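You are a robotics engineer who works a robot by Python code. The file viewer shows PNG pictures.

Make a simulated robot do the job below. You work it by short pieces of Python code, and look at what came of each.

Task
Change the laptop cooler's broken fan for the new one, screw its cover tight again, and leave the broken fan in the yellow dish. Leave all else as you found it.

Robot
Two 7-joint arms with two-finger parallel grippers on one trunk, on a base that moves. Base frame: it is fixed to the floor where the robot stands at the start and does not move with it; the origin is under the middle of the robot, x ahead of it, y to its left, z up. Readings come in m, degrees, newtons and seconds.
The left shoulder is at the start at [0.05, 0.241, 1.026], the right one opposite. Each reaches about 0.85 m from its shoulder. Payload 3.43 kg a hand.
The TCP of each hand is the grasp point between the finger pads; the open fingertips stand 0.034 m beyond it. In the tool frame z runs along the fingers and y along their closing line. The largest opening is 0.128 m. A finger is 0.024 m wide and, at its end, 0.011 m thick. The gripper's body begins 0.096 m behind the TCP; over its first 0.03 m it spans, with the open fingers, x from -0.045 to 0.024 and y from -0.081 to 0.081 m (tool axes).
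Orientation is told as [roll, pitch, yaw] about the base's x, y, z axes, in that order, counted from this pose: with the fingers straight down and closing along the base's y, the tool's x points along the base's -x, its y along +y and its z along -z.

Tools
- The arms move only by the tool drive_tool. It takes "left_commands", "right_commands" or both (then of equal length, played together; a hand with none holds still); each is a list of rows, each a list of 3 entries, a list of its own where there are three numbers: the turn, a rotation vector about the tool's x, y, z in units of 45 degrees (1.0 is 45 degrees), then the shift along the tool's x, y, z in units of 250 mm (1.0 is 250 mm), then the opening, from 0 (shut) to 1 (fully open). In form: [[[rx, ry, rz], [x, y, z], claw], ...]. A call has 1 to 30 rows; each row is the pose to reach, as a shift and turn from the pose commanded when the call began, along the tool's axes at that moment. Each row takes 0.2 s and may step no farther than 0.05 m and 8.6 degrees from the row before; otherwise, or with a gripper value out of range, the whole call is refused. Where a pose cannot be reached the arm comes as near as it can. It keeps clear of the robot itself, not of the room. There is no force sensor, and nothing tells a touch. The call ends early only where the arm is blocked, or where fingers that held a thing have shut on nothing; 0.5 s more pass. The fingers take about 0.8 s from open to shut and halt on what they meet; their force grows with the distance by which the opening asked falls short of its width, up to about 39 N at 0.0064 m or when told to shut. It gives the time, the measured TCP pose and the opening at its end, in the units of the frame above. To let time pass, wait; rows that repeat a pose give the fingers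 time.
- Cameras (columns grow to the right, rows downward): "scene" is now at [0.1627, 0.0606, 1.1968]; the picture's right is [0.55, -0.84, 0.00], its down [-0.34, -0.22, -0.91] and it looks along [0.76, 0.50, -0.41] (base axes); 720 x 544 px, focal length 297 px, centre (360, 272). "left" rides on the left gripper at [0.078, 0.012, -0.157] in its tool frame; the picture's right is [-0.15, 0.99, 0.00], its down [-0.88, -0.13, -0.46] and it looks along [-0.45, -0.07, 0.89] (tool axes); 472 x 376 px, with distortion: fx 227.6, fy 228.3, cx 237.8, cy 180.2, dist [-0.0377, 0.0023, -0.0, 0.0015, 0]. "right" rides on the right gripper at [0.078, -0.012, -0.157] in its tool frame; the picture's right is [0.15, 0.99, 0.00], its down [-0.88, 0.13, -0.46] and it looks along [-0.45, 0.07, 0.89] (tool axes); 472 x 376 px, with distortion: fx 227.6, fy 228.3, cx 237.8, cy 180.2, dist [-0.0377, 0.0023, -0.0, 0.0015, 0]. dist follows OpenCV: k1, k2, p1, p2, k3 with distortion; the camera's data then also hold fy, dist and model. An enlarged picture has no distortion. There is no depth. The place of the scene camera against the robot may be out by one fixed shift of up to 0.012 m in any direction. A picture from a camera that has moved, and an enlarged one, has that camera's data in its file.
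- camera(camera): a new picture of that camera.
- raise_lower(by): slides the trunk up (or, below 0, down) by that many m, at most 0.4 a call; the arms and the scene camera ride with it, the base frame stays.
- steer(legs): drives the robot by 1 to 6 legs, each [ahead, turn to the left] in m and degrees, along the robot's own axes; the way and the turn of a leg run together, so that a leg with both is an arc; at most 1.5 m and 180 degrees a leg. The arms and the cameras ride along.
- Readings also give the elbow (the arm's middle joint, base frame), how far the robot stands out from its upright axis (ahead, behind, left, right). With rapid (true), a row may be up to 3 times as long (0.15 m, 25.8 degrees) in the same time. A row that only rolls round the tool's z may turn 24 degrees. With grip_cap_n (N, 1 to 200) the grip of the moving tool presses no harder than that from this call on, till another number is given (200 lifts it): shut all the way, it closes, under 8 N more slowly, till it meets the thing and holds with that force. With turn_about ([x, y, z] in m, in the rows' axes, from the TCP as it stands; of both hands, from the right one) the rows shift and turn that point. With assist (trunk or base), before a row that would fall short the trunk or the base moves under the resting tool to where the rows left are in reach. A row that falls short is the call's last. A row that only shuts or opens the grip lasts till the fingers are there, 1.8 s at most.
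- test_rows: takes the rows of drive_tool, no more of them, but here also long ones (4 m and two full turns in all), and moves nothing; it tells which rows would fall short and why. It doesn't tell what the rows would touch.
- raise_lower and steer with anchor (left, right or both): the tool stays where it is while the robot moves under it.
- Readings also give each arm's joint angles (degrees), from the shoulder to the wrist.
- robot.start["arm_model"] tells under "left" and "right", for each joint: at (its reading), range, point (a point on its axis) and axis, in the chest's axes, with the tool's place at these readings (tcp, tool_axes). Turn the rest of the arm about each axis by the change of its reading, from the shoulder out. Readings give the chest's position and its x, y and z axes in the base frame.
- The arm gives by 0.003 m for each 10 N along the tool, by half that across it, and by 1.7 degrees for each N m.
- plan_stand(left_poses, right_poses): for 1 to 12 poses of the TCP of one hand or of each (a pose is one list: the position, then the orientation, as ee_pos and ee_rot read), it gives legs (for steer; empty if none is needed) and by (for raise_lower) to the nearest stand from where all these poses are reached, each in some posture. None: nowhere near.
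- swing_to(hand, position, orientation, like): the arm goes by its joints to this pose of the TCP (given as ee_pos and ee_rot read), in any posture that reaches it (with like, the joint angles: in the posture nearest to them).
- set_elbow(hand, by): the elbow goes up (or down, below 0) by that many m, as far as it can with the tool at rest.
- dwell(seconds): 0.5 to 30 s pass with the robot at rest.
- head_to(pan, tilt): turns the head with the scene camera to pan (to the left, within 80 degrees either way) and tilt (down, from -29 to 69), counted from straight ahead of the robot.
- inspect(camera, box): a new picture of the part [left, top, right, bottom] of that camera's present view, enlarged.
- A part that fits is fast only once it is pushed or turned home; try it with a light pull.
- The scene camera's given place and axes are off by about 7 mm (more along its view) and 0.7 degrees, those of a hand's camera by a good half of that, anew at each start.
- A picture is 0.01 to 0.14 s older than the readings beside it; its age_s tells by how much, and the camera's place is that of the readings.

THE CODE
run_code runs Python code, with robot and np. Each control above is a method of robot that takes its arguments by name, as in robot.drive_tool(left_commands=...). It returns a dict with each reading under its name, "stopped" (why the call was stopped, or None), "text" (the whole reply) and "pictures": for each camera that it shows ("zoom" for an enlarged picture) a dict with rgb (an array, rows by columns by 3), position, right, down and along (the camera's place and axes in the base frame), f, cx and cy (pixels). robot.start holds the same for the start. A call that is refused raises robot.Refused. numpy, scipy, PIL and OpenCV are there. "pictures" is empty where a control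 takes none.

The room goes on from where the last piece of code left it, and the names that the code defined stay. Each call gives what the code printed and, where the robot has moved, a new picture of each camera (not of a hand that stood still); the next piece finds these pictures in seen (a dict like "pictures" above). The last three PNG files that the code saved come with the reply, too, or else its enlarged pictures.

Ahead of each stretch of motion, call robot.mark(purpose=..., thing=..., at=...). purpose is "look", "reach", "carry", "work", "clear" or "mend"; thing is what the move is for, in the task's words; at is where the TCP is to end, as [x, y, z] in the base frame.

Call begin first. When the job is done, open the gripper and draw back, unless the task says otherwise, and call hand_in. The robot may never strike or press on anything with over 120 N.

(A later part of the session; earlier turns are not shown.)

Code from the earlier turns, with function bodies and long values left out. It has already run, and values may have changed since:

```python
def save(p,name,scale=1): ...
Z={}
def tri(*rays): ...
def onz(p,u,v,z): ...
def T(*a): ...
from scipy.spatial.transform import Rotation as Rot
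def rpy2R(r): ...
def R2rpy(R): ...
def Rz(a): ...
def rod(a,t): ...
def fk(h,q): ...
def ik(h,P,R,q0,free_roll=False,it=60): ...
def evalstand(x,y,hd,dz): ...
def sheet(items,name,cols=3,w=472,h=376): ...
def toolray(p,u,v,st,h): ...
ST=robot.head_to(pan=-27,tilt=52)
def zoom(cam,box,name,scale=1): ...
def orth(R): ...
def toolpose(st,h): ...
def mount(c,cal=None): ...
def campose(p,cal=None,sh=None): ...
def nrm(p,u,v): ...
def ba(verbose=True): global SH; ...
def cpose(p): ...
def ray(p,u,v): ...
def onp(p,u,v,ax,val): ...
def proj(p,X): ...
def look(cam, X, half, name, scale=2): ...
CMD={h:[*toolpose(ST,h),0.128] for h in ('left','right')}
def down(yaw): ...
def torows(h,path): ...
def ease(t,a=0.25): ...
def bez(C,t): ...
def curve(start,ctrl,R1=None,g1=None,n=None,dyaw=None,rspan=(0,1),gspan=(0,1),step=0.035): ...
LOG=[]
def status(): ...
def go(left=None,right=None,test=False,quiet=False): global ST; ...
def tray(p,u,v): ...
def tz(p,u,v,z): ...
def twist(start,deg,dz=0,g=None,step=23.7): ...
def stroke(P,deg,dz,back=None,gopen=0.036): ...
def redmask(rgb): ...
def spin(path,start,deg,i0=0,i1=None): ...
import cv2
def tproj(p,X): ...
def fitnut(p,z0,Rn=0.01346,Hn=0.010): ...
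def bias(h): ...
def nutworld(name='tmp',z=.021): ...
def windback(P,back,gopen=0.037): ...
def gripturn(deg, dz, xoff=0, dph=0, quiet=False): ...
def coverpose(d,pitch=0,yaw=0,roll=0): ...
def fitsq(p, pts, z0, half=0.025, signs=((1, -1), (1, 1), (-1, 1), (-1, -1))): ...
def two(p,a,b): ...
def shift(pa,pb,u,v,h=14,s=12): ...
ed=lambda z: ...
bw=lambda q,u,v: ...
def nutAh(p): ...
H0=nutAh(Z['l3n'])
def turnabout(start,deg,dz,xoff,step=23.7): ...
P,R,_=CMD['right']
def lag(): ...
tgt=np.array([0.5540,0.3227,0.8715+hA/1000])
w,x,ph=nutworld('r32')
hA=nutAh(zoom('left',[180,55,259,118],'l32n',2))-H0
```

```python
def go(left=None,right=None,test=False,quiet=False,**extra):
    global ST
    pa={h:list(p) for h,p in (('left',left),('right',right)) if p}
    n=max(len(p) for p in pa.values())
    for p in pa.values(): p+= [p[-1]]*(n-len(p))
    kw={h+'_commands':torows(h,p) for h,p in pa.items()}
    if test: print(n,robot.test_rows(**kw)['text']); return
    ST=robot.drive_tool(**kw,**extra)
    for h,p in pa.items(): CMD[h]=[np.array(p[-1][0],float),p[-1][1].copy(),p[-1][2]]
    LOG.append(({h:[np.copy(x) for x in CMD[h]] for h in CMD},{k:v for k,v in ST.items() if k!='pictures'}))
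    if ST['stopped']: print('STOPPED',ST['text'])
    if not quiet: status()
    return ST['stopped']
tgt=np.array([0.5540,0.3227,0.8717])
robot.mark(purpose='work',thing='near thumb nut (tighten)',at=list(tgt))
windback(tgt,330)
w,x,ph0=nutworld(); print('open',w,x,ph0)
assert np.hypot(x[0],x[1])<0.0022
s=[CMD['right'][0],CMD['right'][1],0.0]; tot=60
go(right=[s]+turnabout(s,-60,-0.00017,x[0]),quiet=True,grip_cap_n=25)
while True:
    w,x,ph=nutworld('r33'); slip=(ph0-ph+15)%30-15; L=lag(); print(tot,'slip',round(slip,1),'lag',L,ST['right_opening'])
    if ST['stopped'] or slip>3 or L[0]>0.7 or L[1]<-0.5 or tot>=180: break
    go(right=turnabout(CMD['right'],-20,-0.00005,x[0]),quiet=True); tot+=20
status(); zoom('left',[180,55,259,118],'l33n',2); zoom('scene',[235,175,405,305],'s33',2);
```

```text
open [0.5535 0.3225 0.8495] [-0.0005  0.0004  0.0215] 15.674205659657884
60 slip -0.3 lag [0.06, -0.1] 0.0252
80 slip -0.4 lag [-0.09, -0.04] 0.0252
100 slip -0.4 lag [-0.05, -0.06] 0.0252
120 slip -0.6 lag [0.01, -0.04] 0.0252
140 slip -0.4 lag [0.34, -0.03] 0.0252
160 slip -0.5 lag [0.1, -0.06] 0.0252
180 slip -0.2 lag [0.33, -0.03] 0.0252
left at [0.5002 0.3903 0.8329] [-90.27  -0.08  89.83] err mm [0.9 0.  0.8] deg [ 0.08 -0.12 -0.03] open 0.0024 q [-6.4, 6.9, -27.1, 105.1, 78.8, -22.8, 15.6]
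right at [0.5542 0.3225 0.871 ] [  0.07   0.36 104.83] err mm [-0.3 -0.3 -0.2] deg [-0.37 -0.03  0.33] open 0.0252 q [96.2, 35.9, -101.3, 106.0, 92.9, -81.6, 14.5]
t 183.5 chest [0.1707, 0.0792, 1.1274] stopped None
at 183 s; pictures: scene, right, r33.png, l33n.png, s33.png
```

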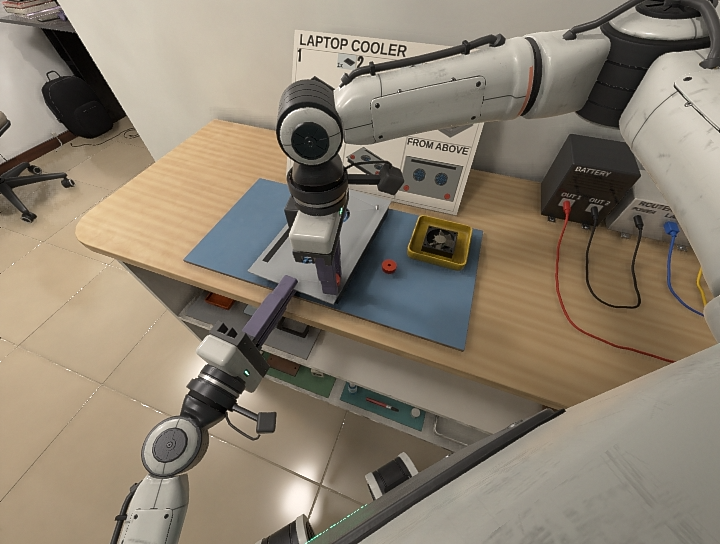

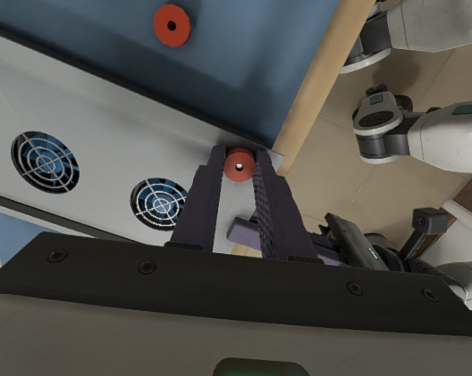

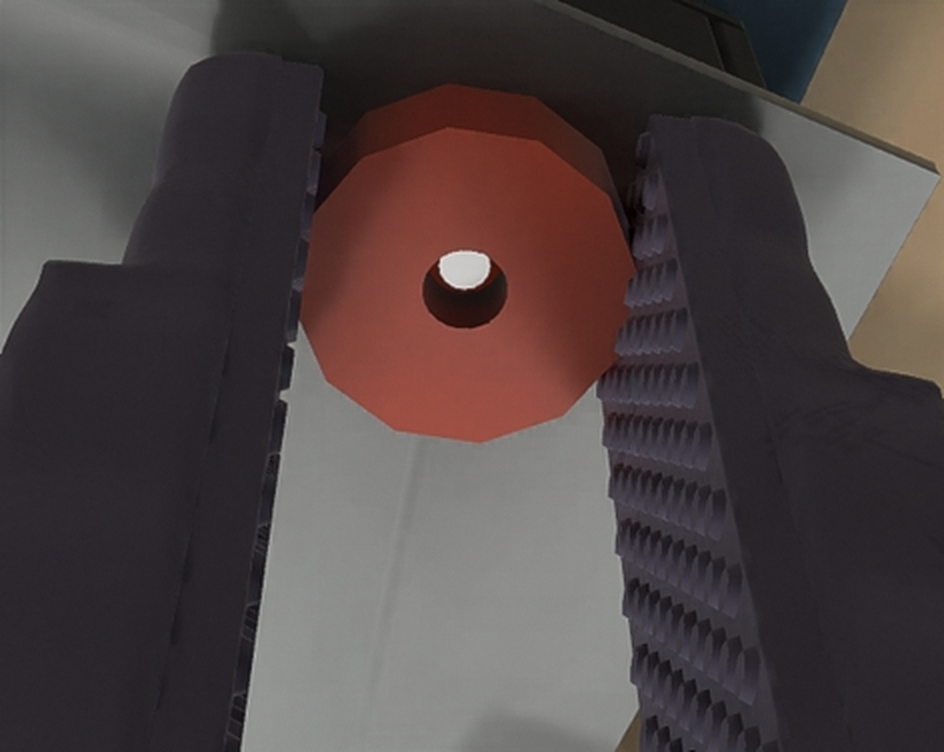

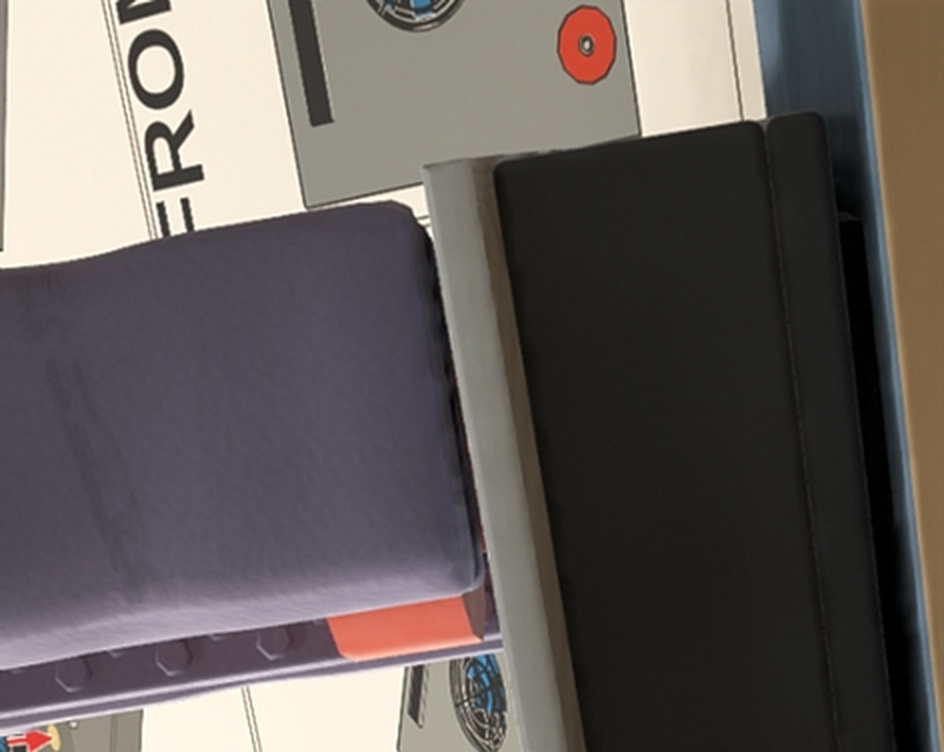

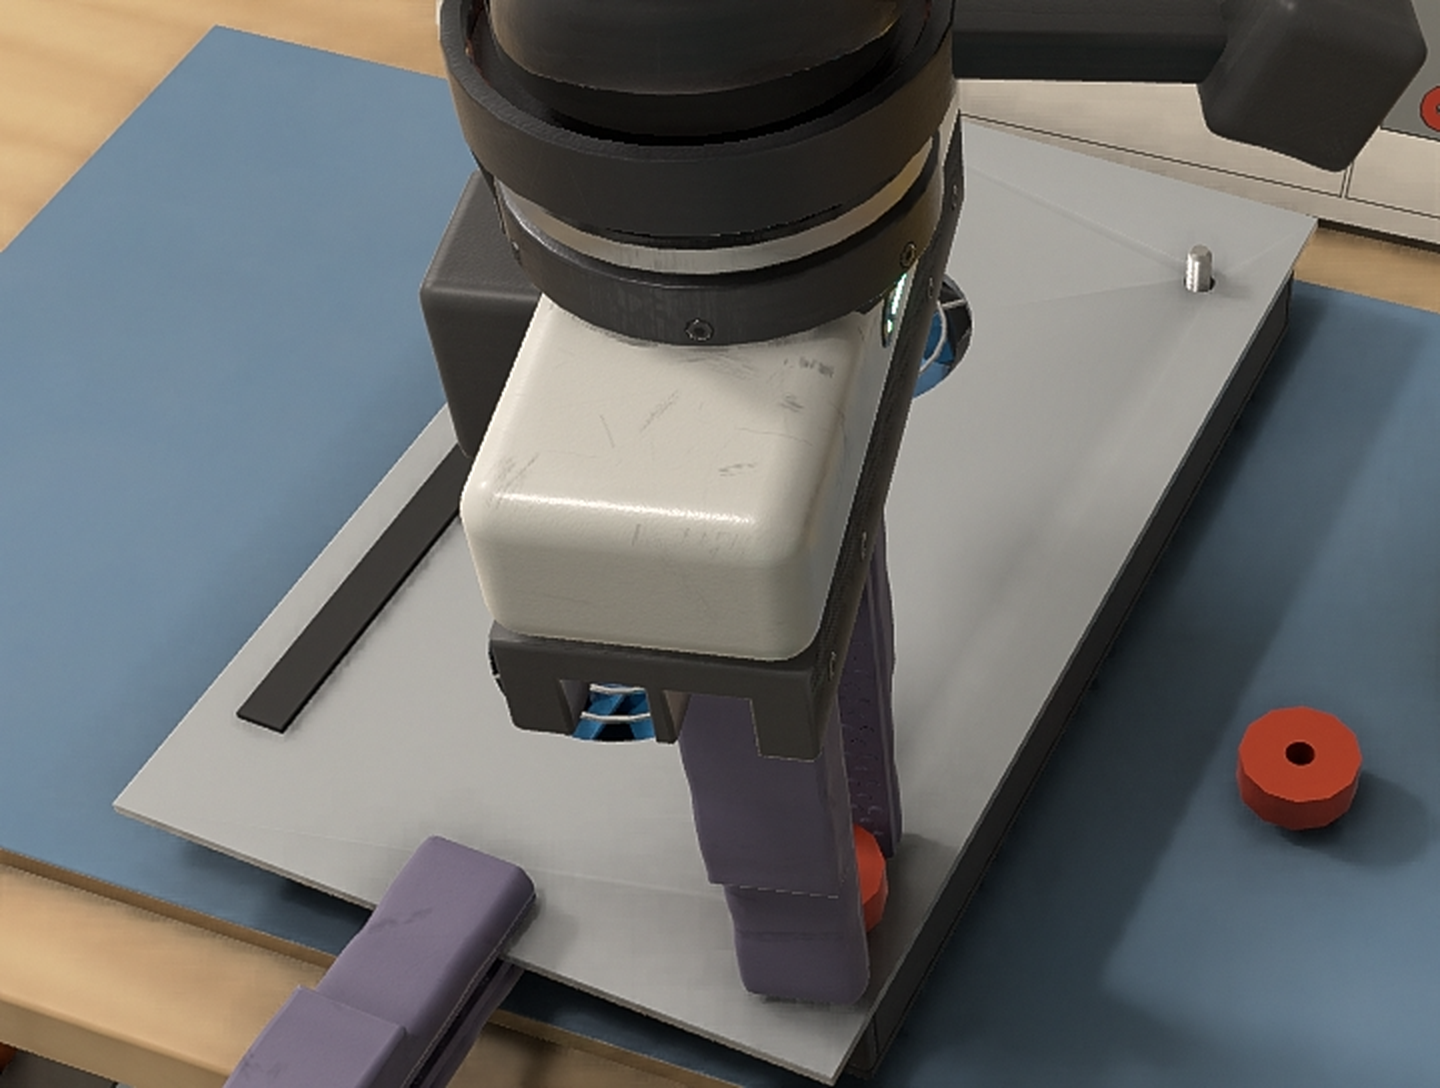

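```python
print(nutAh(Z['l33n'])-H0+0.2)
while tot<240:
    go(right=turnabout(CMD['right'],-15,-0.00003,x[0]),quiet=True); tot+=15
    w,x,ph=nutworld('r34'); slip=(ph0-ph+15)%30-15; L=lag(); print(tot,'slip',round(slip,1),'lag',L,ST['right_opening'],ST['right_joint angles'][6])
    if ST['stopped'] or abs(slip)>3 or L[0]>0.7 or L[1]<-0.4: break
status(); zoom('left',[180,55,259,118],'l34n',2); zoom('scene',[235,175,405,305],'s34',2);
```

```text
-0.07022396250158564
195 slip 0.1 lag [-0.04, -0.09] 0.0252 29.9
210 slip 1.6 lag [0.37, -0.06] 0.0253 44.6
225 slip 12.7 lag [0.37, -0.07] 0.0263 59.2
left at [0.5001 0.3902 0.8336] [-90.37  -0.03  89.79] err mm [ 0.8 -0.   1.5] deg [ 0.03 -0.22 -0.07] open 0.0024 q [-6.4, 6.7, -27.0, 105.7, 77.6, -23.1, 16.9]
right at [0.5545 0.3244 0.8706] [-0.1   0.19 59.87] err mm [-0.1  1.6 -0.5] deg [-0.22  0.01  0.37] open 0.0263 q [98.4, 35.5, -103.6, 105.8, 94.4, -80.0, 59.2]
t 186.3 chest [0.17, 0.0797, 1.1243] stopped None
at 186 s; pictures: scene, right, r34.png, l34n.png, s34.png
```

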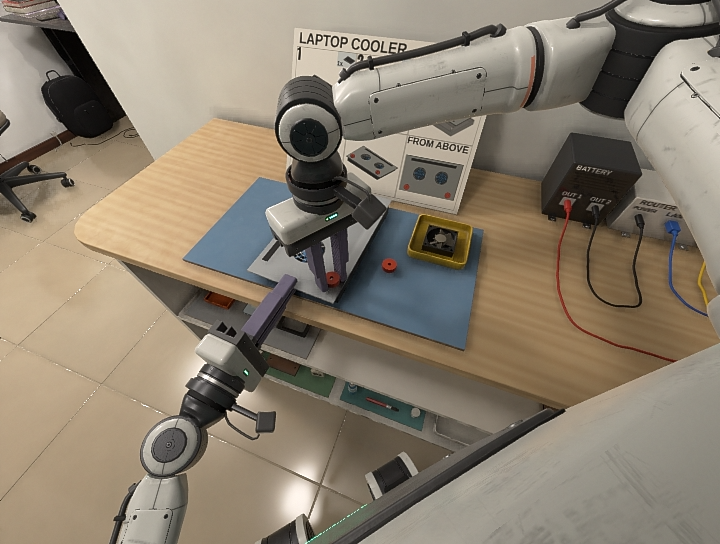

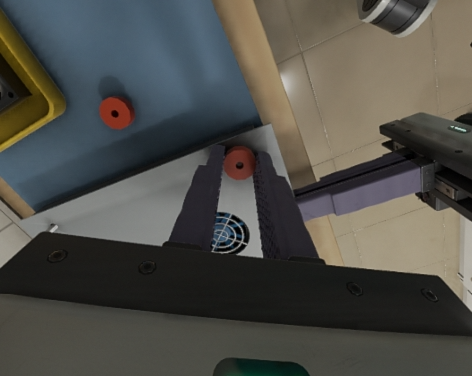

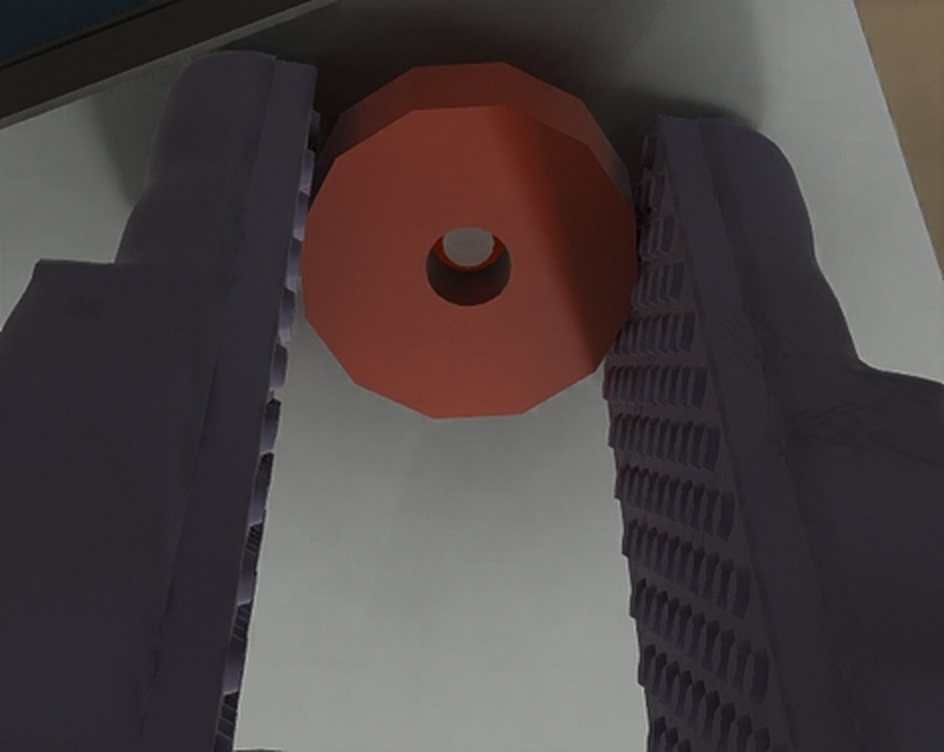

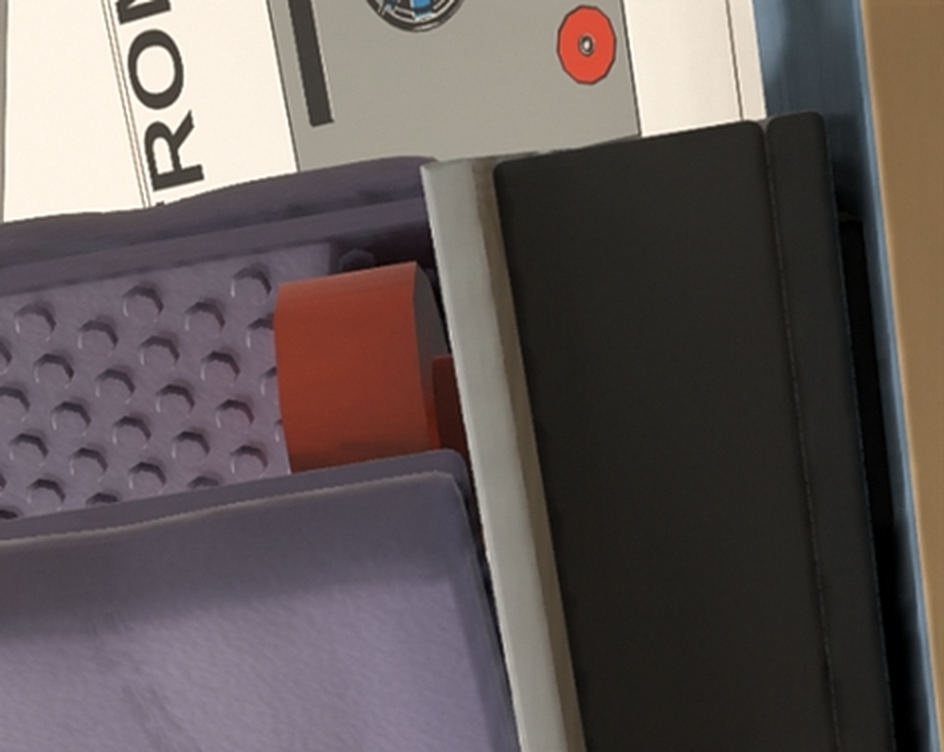

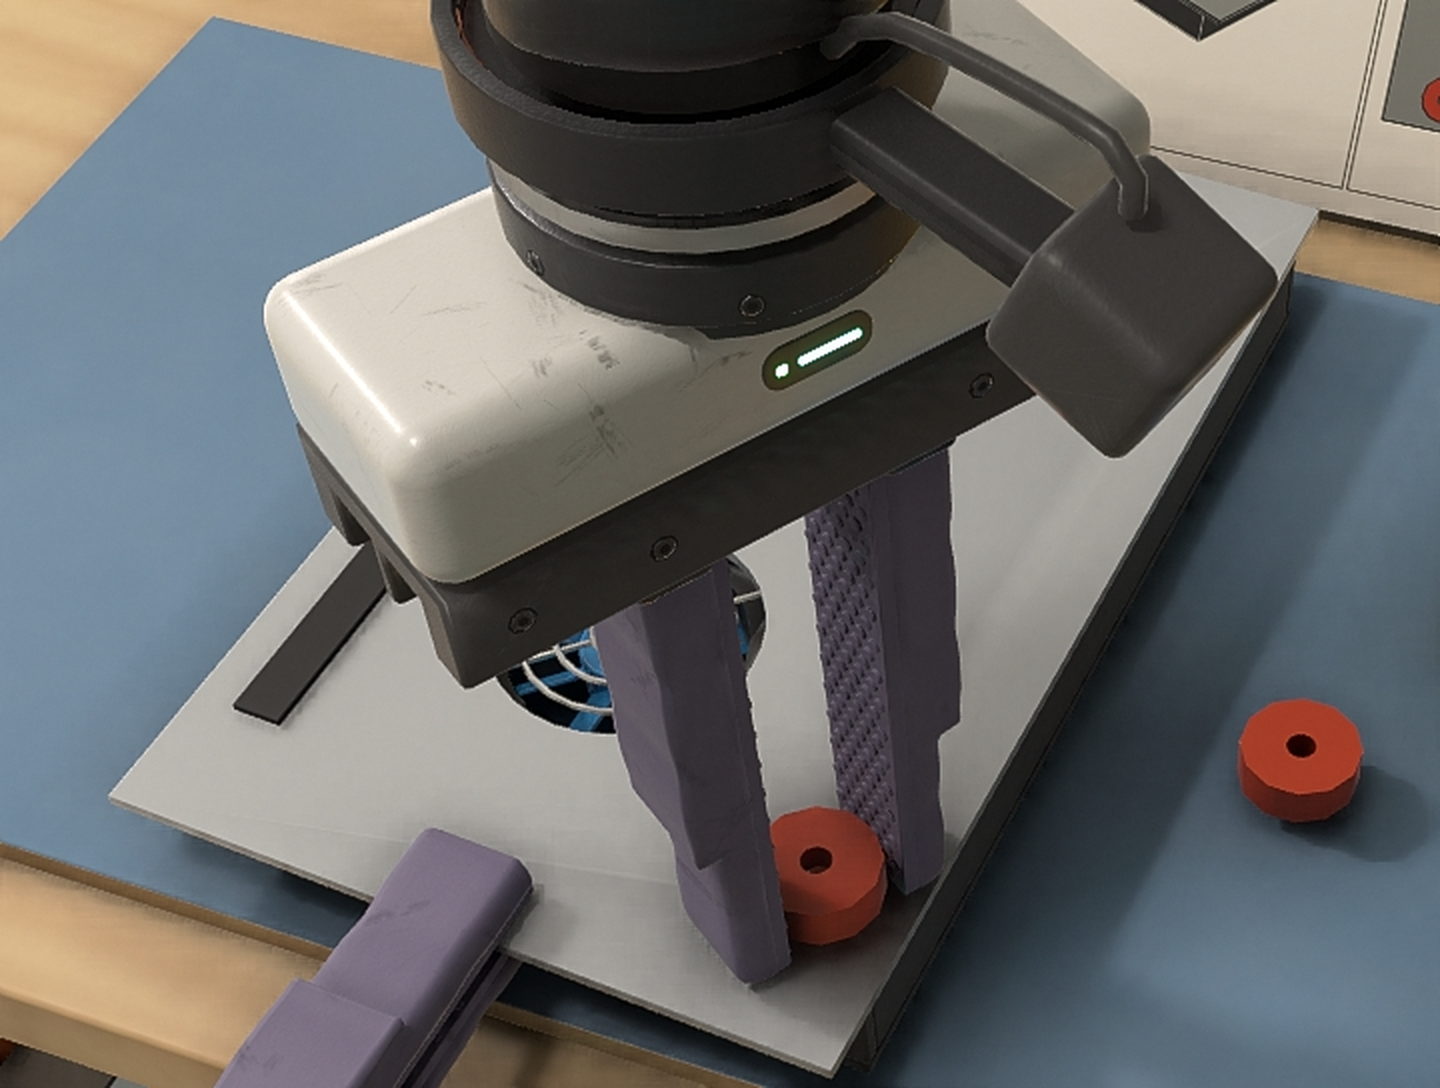

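```python
P,R,_=CMD['right']
robot.mark(purpose='clear',thing='near thumb nut',at=list(P+[0,0,.018]))
go(right=[[P,R,0.042]],quiet=True,grip_cap_n=200)
QB=np.array([0.6401,0.2490,0.8435])
path=curve(CMD['right'],[P+[0,0,0.018]],n=2)
path+=curve(path[-1],[P+[0,0,0.035],QB+[0,0,0.07],QB+[0,0,0.021]],n=14); spin(path,CMD['right'],122,1,16)
robot.mark(purpose='reach',thing='far thumb nut',at=list(QB))
go(right=path)
x,ph,e=fitnut(zoom('right',[195,125,285,197],'r35',2),.042); print(x,ph,e)
```

```text
left at [0.4999 0.3906 0.8331] [-90.31  -0.03  89.8 ] err mm [0.6 0.3 1. ] deg [ 0.03 -0.16 -0.06] open 0.0024 q [-6.4, 6.7, -26.9, 105.7, 77.4, -23.2, 17.1]
right at [0.6404 0.2497 0.8657] [   0.01   -0.08 -178.11] err mm [0.3 0.7 1.2] deg [-0.01  0.08  0.39] open 0.042 q [95.6, 54.6, -101.2, 109.7, 90.9, -82.6, -77.2]
t 190.6 chest [0.1699, 0.0797, 1.1239] stopped None
[-0.      0.0002  0.0424] 15.37441907768671 0.18822864387512084
at 191 s; pictures: scene, right, r35.png
```

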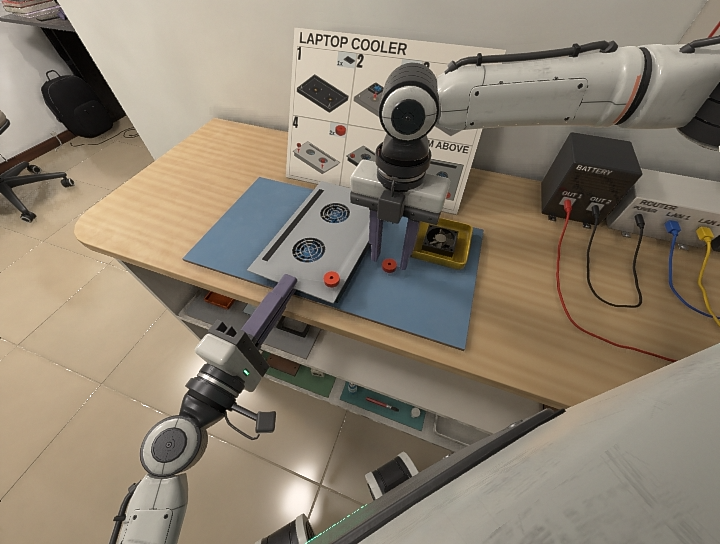

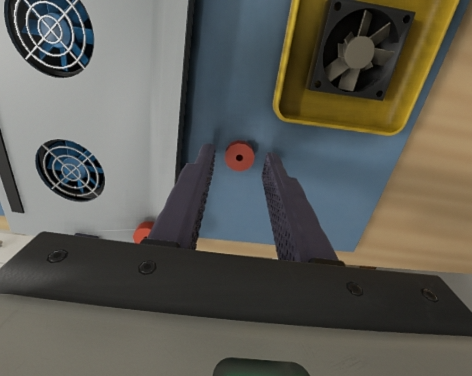

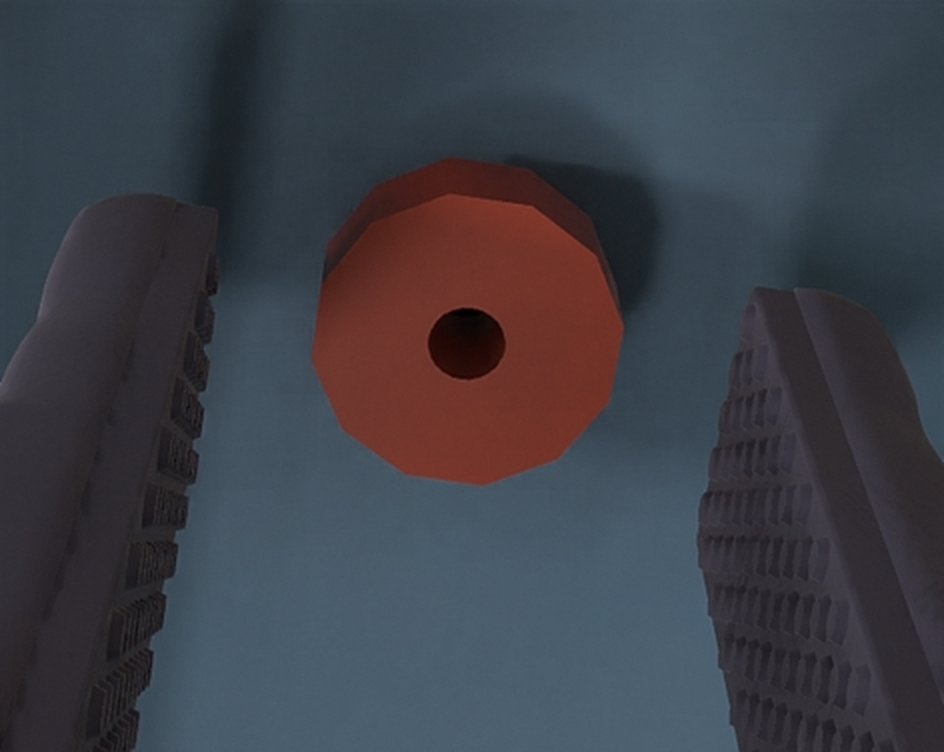

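```python
P,R,_=CMD['right']; tgt=P+R@(x+[-0.0006,0.0001,0.0016]-[0,0,0.0215]); tgt[2]=max(tgt[2],0.8432); print(tgt)
path=curve(CMD['right'],[tgt+[0,0,.01],tgt],n=3); path+=[[tgt,R,0.042],[tgt,R,0.0]]
go(right=path)
w,xn,ph=nutworld('r36'); print(w,xn,ph)
SB=np.array([0.7640,0.3228]); R1=down(246)
tg=np.r_[SB,0.8497+0.0135]-R1@xn-[0.0002,0.0003,0.0003]; print(tg)
P=CMD['right'][0]
path=curve(CMD['right'],[P+[0,0,0.07],tg+[0,0,0.035],tg],n=12); spin(path,CMD['right'],64.5,1,10)
robot.mark(purpose='carry',thing='far thumb nut',at=list(tg-[0,0,.009]))
go(right=path)
print(nutworld('r37')); zoom('right',[195,125,300,209],'r37w',2.5); zoom('scene',[355,183,401,218],'s37',1.6); zoom('right',[0,20,230,240],'r37x',3);
```

```text
[0.6395 0.2487 0.8432]
left at [0.4999 0.3906 0.8331] [-90.31  -0.03  89.8 ] err mm [0.6 0.3 1. ] deg [ 0.03 -0.16 -0.06] open 0.0024 q [-6.4, 6.7, -26.9, 105.7, 77.4, -23.2, 17.1]
right at [0.6383 0.2494 0.8416] [   0.01   -0.05 -178.28] err mm [-1.3  0.6 -1.6] deg [-0.01  0.05  0.22] open 0.026 q [92.8, 54.2, -102.2, 109.6, 88.3, -80.1, -76.4]
t 192.2 chest [0.1699, 0.0797, 1.1239] stopped None
[0.6396 0.2493 0.8216] [0.0014 0.0001 0.02  ] 15.427770066615636
[0.7631 0.3213 0.8829]
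left at [0.4999 0.39   0.8336] [-90.3   -0.1   89.83] err mm [ 0.6 -0.3  1.5] deg [ 0.1  -0.15 -0.03] open 0.0024 q [-6.4, 6.8, -27.0, 105.5, 77.9, -23.0, 16.5]
right at [0.7637 0.3227 0.8828] [  -0.02   -0.11 -113.98] err mm [ 0.5  1.4 -0.1] deg [-0.09  0.06  0.02] open 0.026 q [93.8, 40.4, -98.0, 70.3, 94.6, -85.9, -166.6]
t 194.9 chest [0.1701, 0.0788, 1.126] stopped None
(array([0.7644, 0.3241, 0.8631]), array([0.0016, 0.0001, 0.0197]), np.float64(15.33869304076024))
at 195 s; pictures: scene, right, r37w.png, s37.png, r37x.png
```

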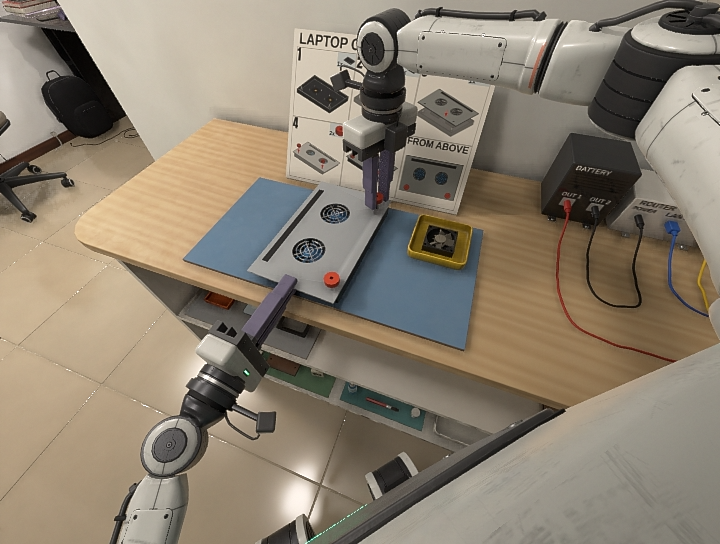

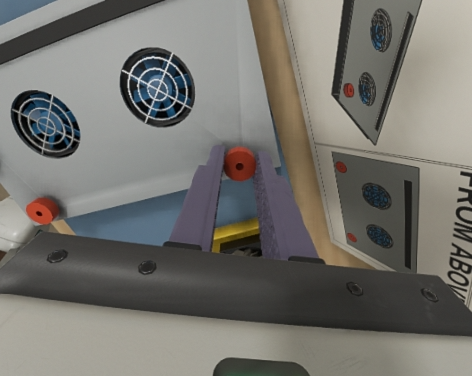

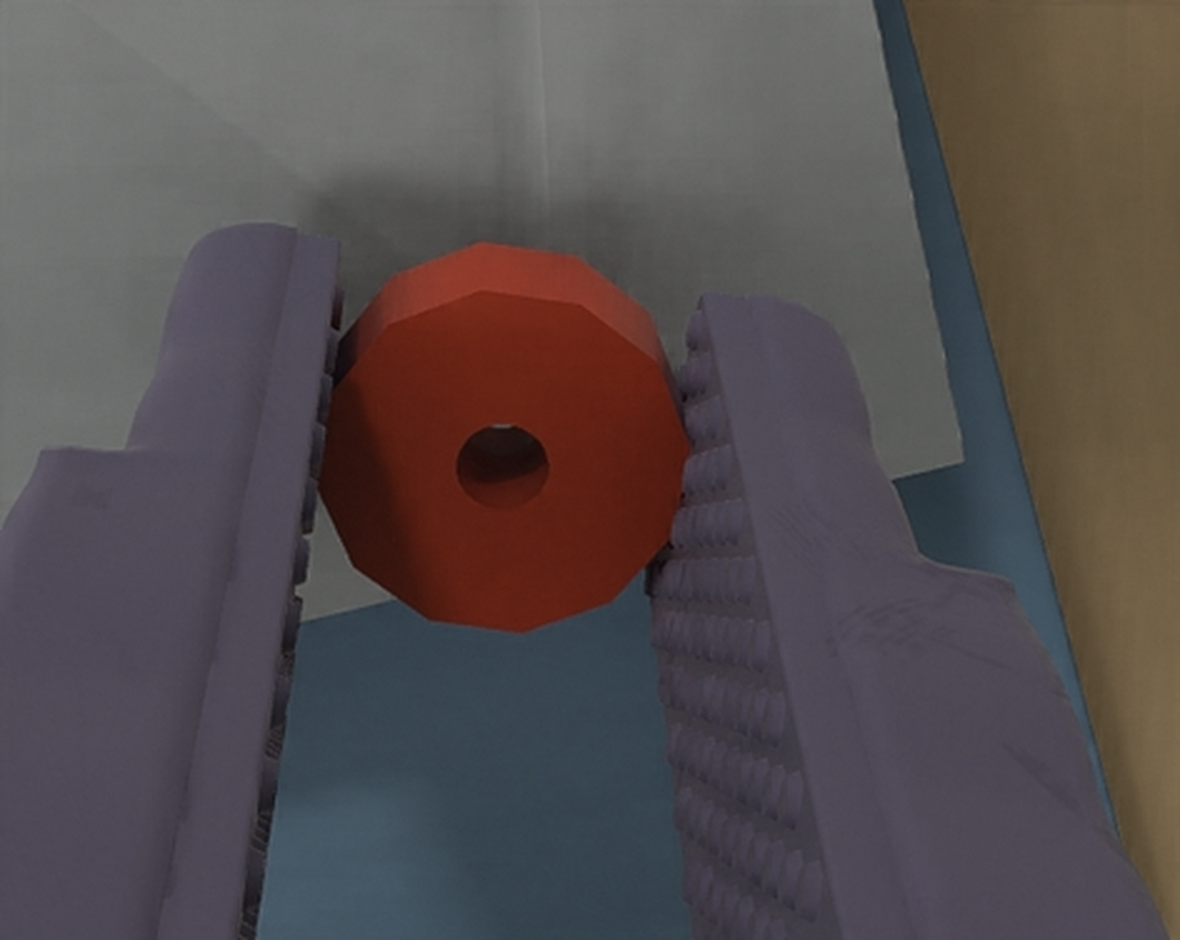

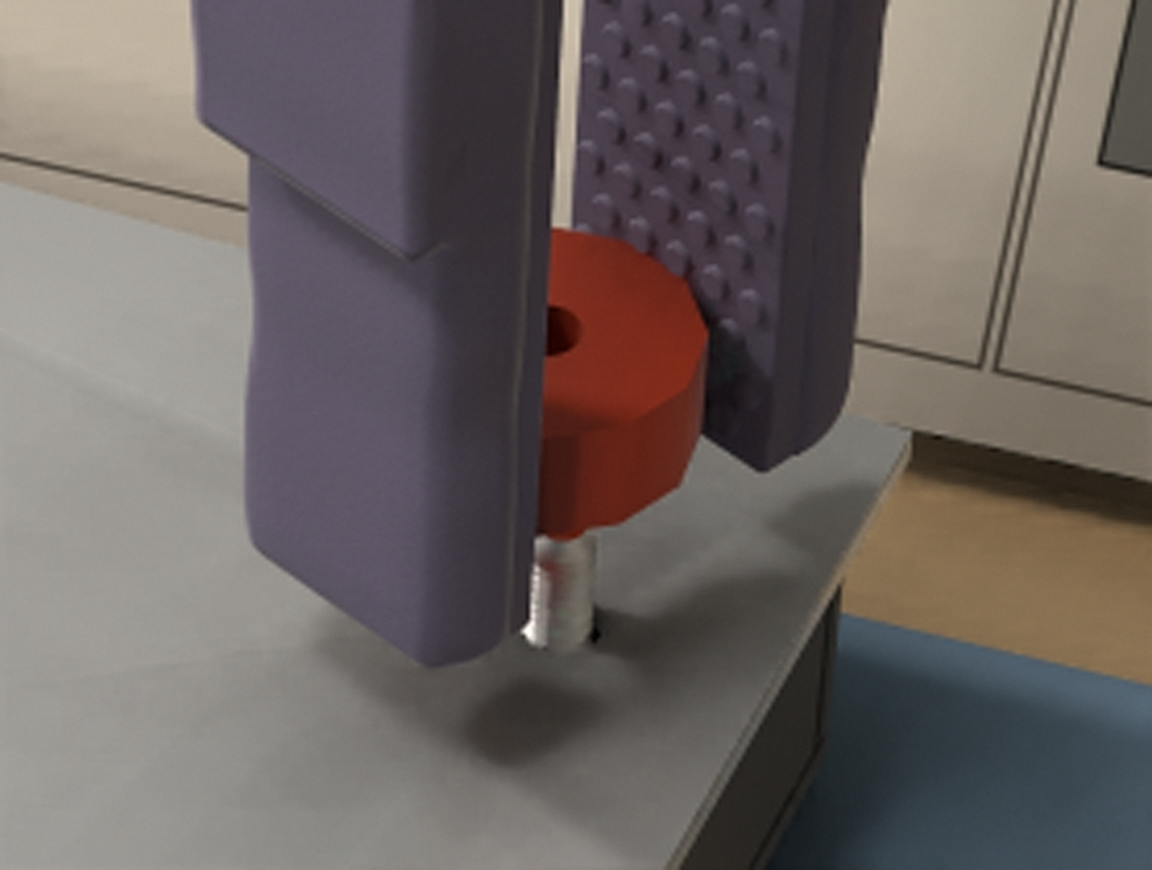

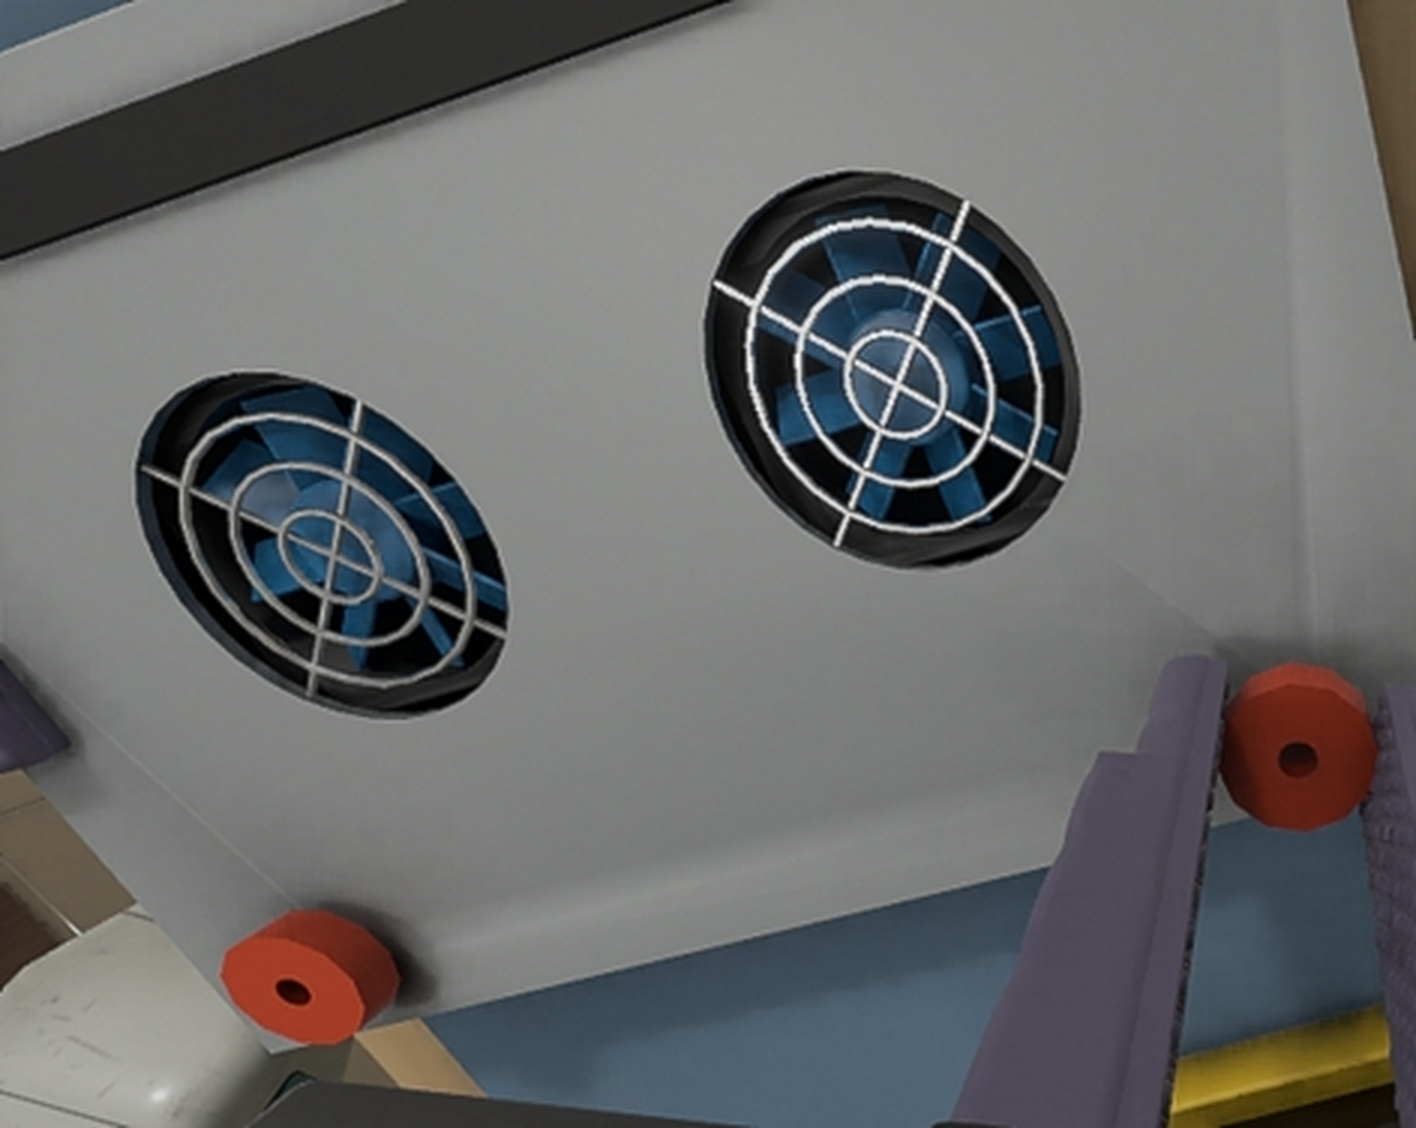

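```python
n_=T((Z['r37w'],503,466),(Z['s37'],554,331)); c_=T((Z['r37w'],963,461),(Z['s37'],911,430)); print(n_,c_,'nut-corner',n_[0]-c_[0])
s_=onz(Z['s37'],563,633,c_[0][2]); print('stud-corner',s_-c_[0],'need',(s_-n_[0])*1000)
for a,b,h1,h2,c1,c2 in [('rB4','sB4',(465,297),(480,332),(916,272),(727,325)),('rB5','sB5',(465,297),(481,307),(906,280),(725,322))]:
    print('was',T((Z[a],*h1),(Z[b],*h2))[0]-T((Z[a],*c1),(Z[b],*c2))[0])
```

```text
(array([0.7642, 0.3238, 0.8623]), array([0., 0.])) (array([0.7983, 0.3021, 0.8338]), array([0.0005, 0.0005])) nut-corner [-0.0341  0.0217  0.0285]
stud-corner [-0.0369  0.0185  0.    ] need [ -2.7981  -3.2091 -28.4869]
was [-0.0348  0.0184  0.019 ]
was [-0.0352  0.0182  0.0225]
at 195 s; pictures: none, as the robot has not moved
```

```python
def rel(p,h,c,zn,dz):
    P,R=toolpose(p['st'],'right'); return R@(tz(p,*h,zn)-tz(p,*c,zn+dz))
print('right only now',rel(Z['r37w'],(503,466),(963,461),.0205,.0285),'was',rel(Z['rB4'],(465,297),(916,272),.0208,.0193),rel(Z['rB5'],(465,297),(906,280),.0205,.0225))
for p,s_,c_ in [(Z['s24B'],((1067-720)*1.3,240*1.3),((1290-720)*1.3,184*1.3)),(Z['s33'],(1200,250),(1316,218))]:
    print('stud tip - corner',onz(p,*s_,.8442)-onz(p,*c_,.8339))
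print('scene only: stud foot',onz(Z['s37'],563,630,.8339)-onz(Z['s37'],911,430,.8339),'nut',onz(Z['s37'],554,331,.8624)-onz(Z['s37'],911,430,.8339))
print('nut A from here',rel(Z['r37x'],(1298,760),(293,991),.0205,.0128),'grille',rel(Z['r37x'],(1298,760),(896,385),.0205,.0285))
```

```text
right only now [-0.0343  0.0222  0.0285] was [-0.0348  0.0188  0.0192] [-0.0352  0.0186  0.0224]
stud tip - corner [-0.0347  0.02    0.0103]
stud tip - corner [-0.0349  0.019   0.0103]
scene only: stud foot [-0.0359  0.0183  0.    ] nut [-0.0336  0.0214  0.0285]
nut A from here [0.2094 0.0009 0.0126] grille [ 0.0499 -0.0713  0.0286]
at 195 s; pictures: none, as the robot has not moved
```

```python
P=CMD['right'][0]+[-0.0008,-0.0028,-0.001]; R=CMD['right'][1]
go(right=curve(CMD['right'],[P],n=2))
zoom('right',[195,125,300,209],'r38w',2.5); zoom('scene',[355,183,401,218],'s38',1.6)
a=shift(Z['r37w'],Z['r38w'],963,461,14,22); print(a, rel(Z['r38w'],(503,466),(963+2.5*a[0],461+2.5*a[1]),.0205,.0275))
```

```text
left at [0.4999 0.39   0.8336] [-90.3   -0.1   89.83] err mm [ 0.6 -0.2  1.5] deg [ 0.1  -0.15 -0.03] open 0.0024 q [-6.4, 6.8, -27.0, 105.5, 77.9, -23.0, 16.5]
right at [0.7621 0.3184 0.8814] [  -0.05   -0.04 -114.04] err mm [-0.3 -0.  -0.6] deg [-0.01  0.06 -0.04] open 0.026 q [93.7, 41.4, -98.0, 71.8, 94.4, -85.6, -166.0]
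t 195.6 chest [0.1701, 0.0788, 1.126] stopped None
[  4.7877 -16.8767   0.9799] [-0.0359  0.0182  0.0275]
at 196 s; pictures: scene, right, r38w.png, s38.png
```

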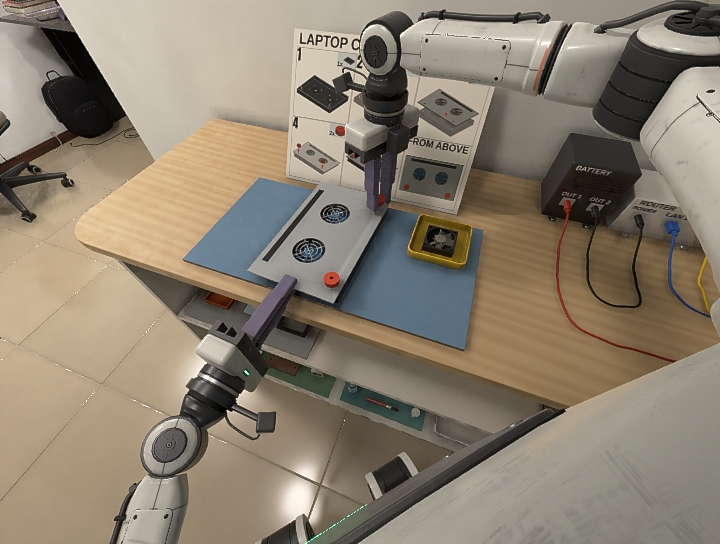

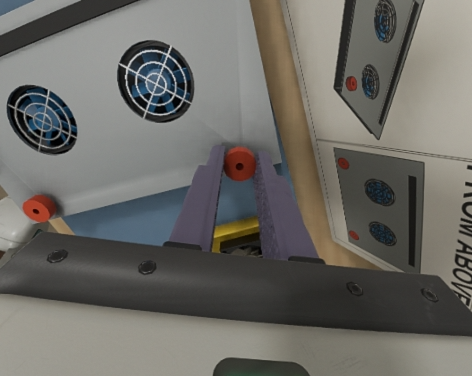

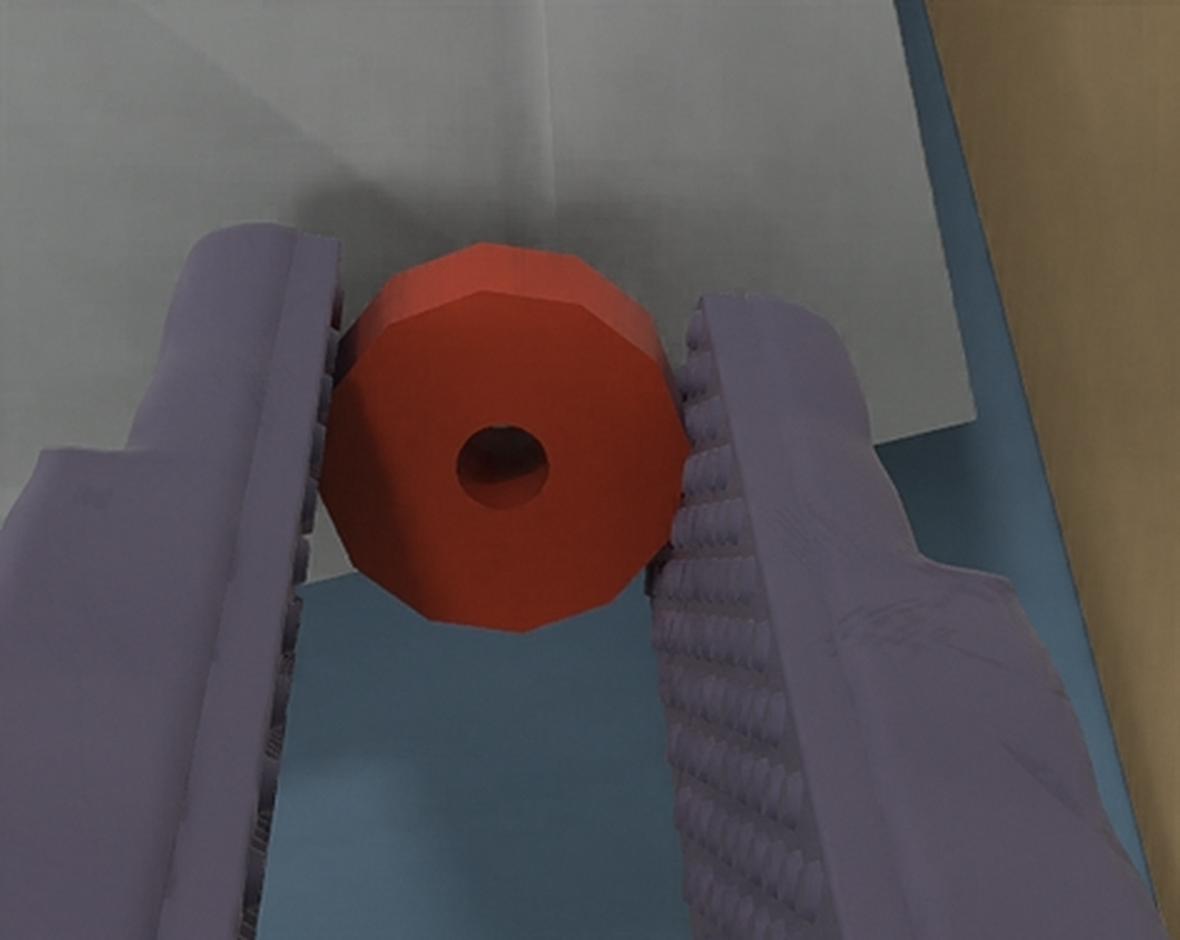

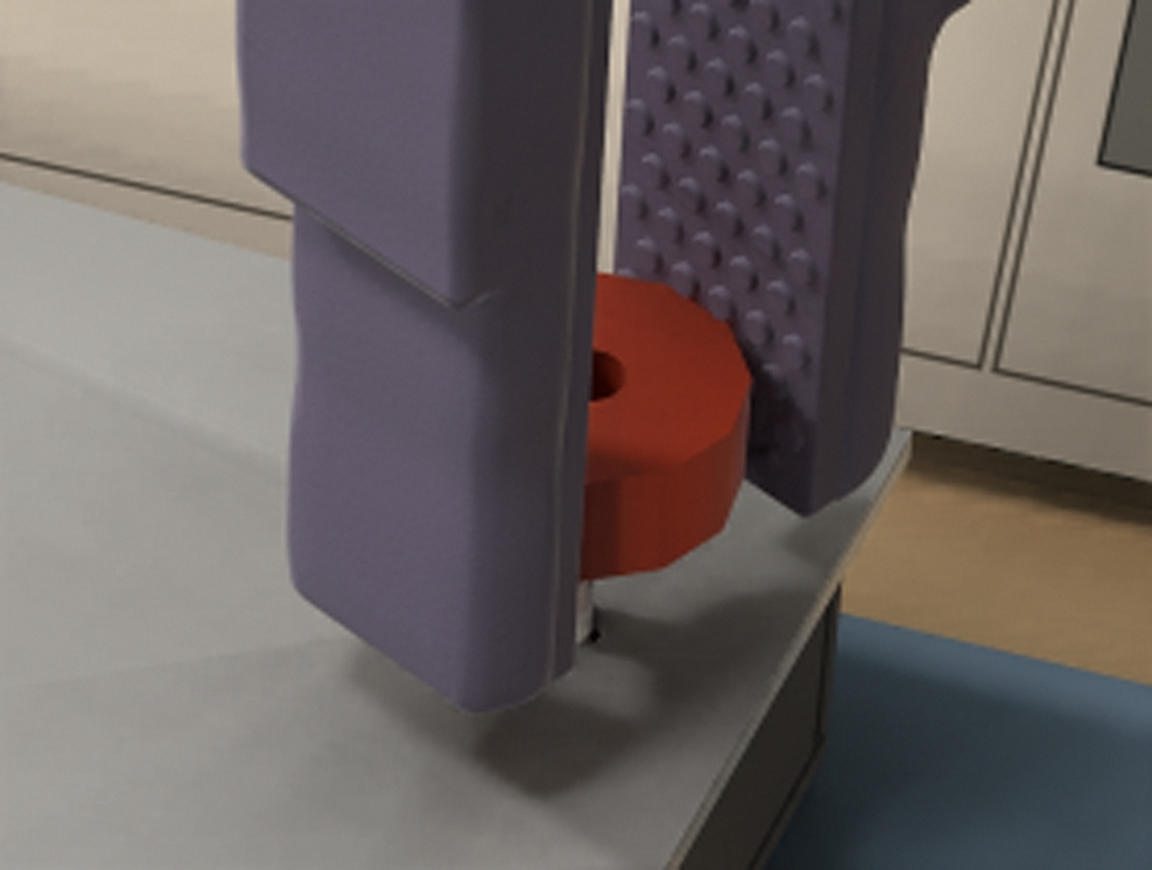

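```python
def offB(tag):
    r_=zoom('right',[195,125,300,209],'r'+tag,2.5); s_=zoom('scene',[355,183,401,218],'s'+tag,1.6)
    a=shift(Z['r37w'],r_,963,461,14,30); b=shift(Z['s37'],s_,665,400,26,70)
    n_=T((r_,503,466),(s_,554+1.6*b[0],331+1.6*b[1]))[0]; c_=T((r_,963+2.5*a[0],461+2.5*a[1]),(s_,911,430))[0]
    dz=n_[2]-c_[2]
    o1=rel(r_,(503,466),(963+2.5*a[0],461+2.5*a[1]),.0205,dz)[:2]-[-0.035,0.019]
    o2=(onz(s_,554+1.6*b[0],331+1.6*b[1],.8339+dz)-onz(s_,563,630,.8339))[:2]
    A=np.array([[.914,-.407],[.31,-.95]]); o=np.linalg.solve(A,[A[0]@o1,A[1]@o2])
    print('match',a[2].round(2),b[2].round(2),'height',round(dz*1000-15.6,1),'offset mm',(o1*1000).round(1),(o2*1000).round(1),(o*1000).round(1)); return (o+o1)/2,dz
offB('38')
P=CMD['right'][0]+[0.0005,0.0009,0]
go(right=curve(CMD['right'],[P],n=2))
offB('39');
```

```text
match 0.98 0.97 height 10.9 offset mm [-0.8 -1.3] [ 0.8 -1.4] [-1.1 -2. ]
left at [0.4999 0.3901 0.8336] [-90.3   -0.1   89.83] err mm [ 0.6 -0.2  1.5] deg [ 0.1  -0.15 -0.03] open 0.0024 q [-6.4, 6.8, -27.0, 105.5, 77.9, -23.0, 16.5]
right at [0.7627 0.3189 0.8819] [  -0.     -0.14 -114.04] err mm [-0.1 -0.5 -0.1] deg [-0.12  0.06 -0.04] open 0.026 q [93.7, 41.2, -98.0, 71.4, 94.4, -85.8, -166.2]
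t 196.1 chest [0.1701, 0.0789, 1.126] stopped None
match 0.97 0.97 height 11.6 offset mm [-0.  -0.8] [ 1.7 -1. ] [-0.4 -1.7]
at 196 s; pictures: scene, s38.png, r39.png, s39.png
```

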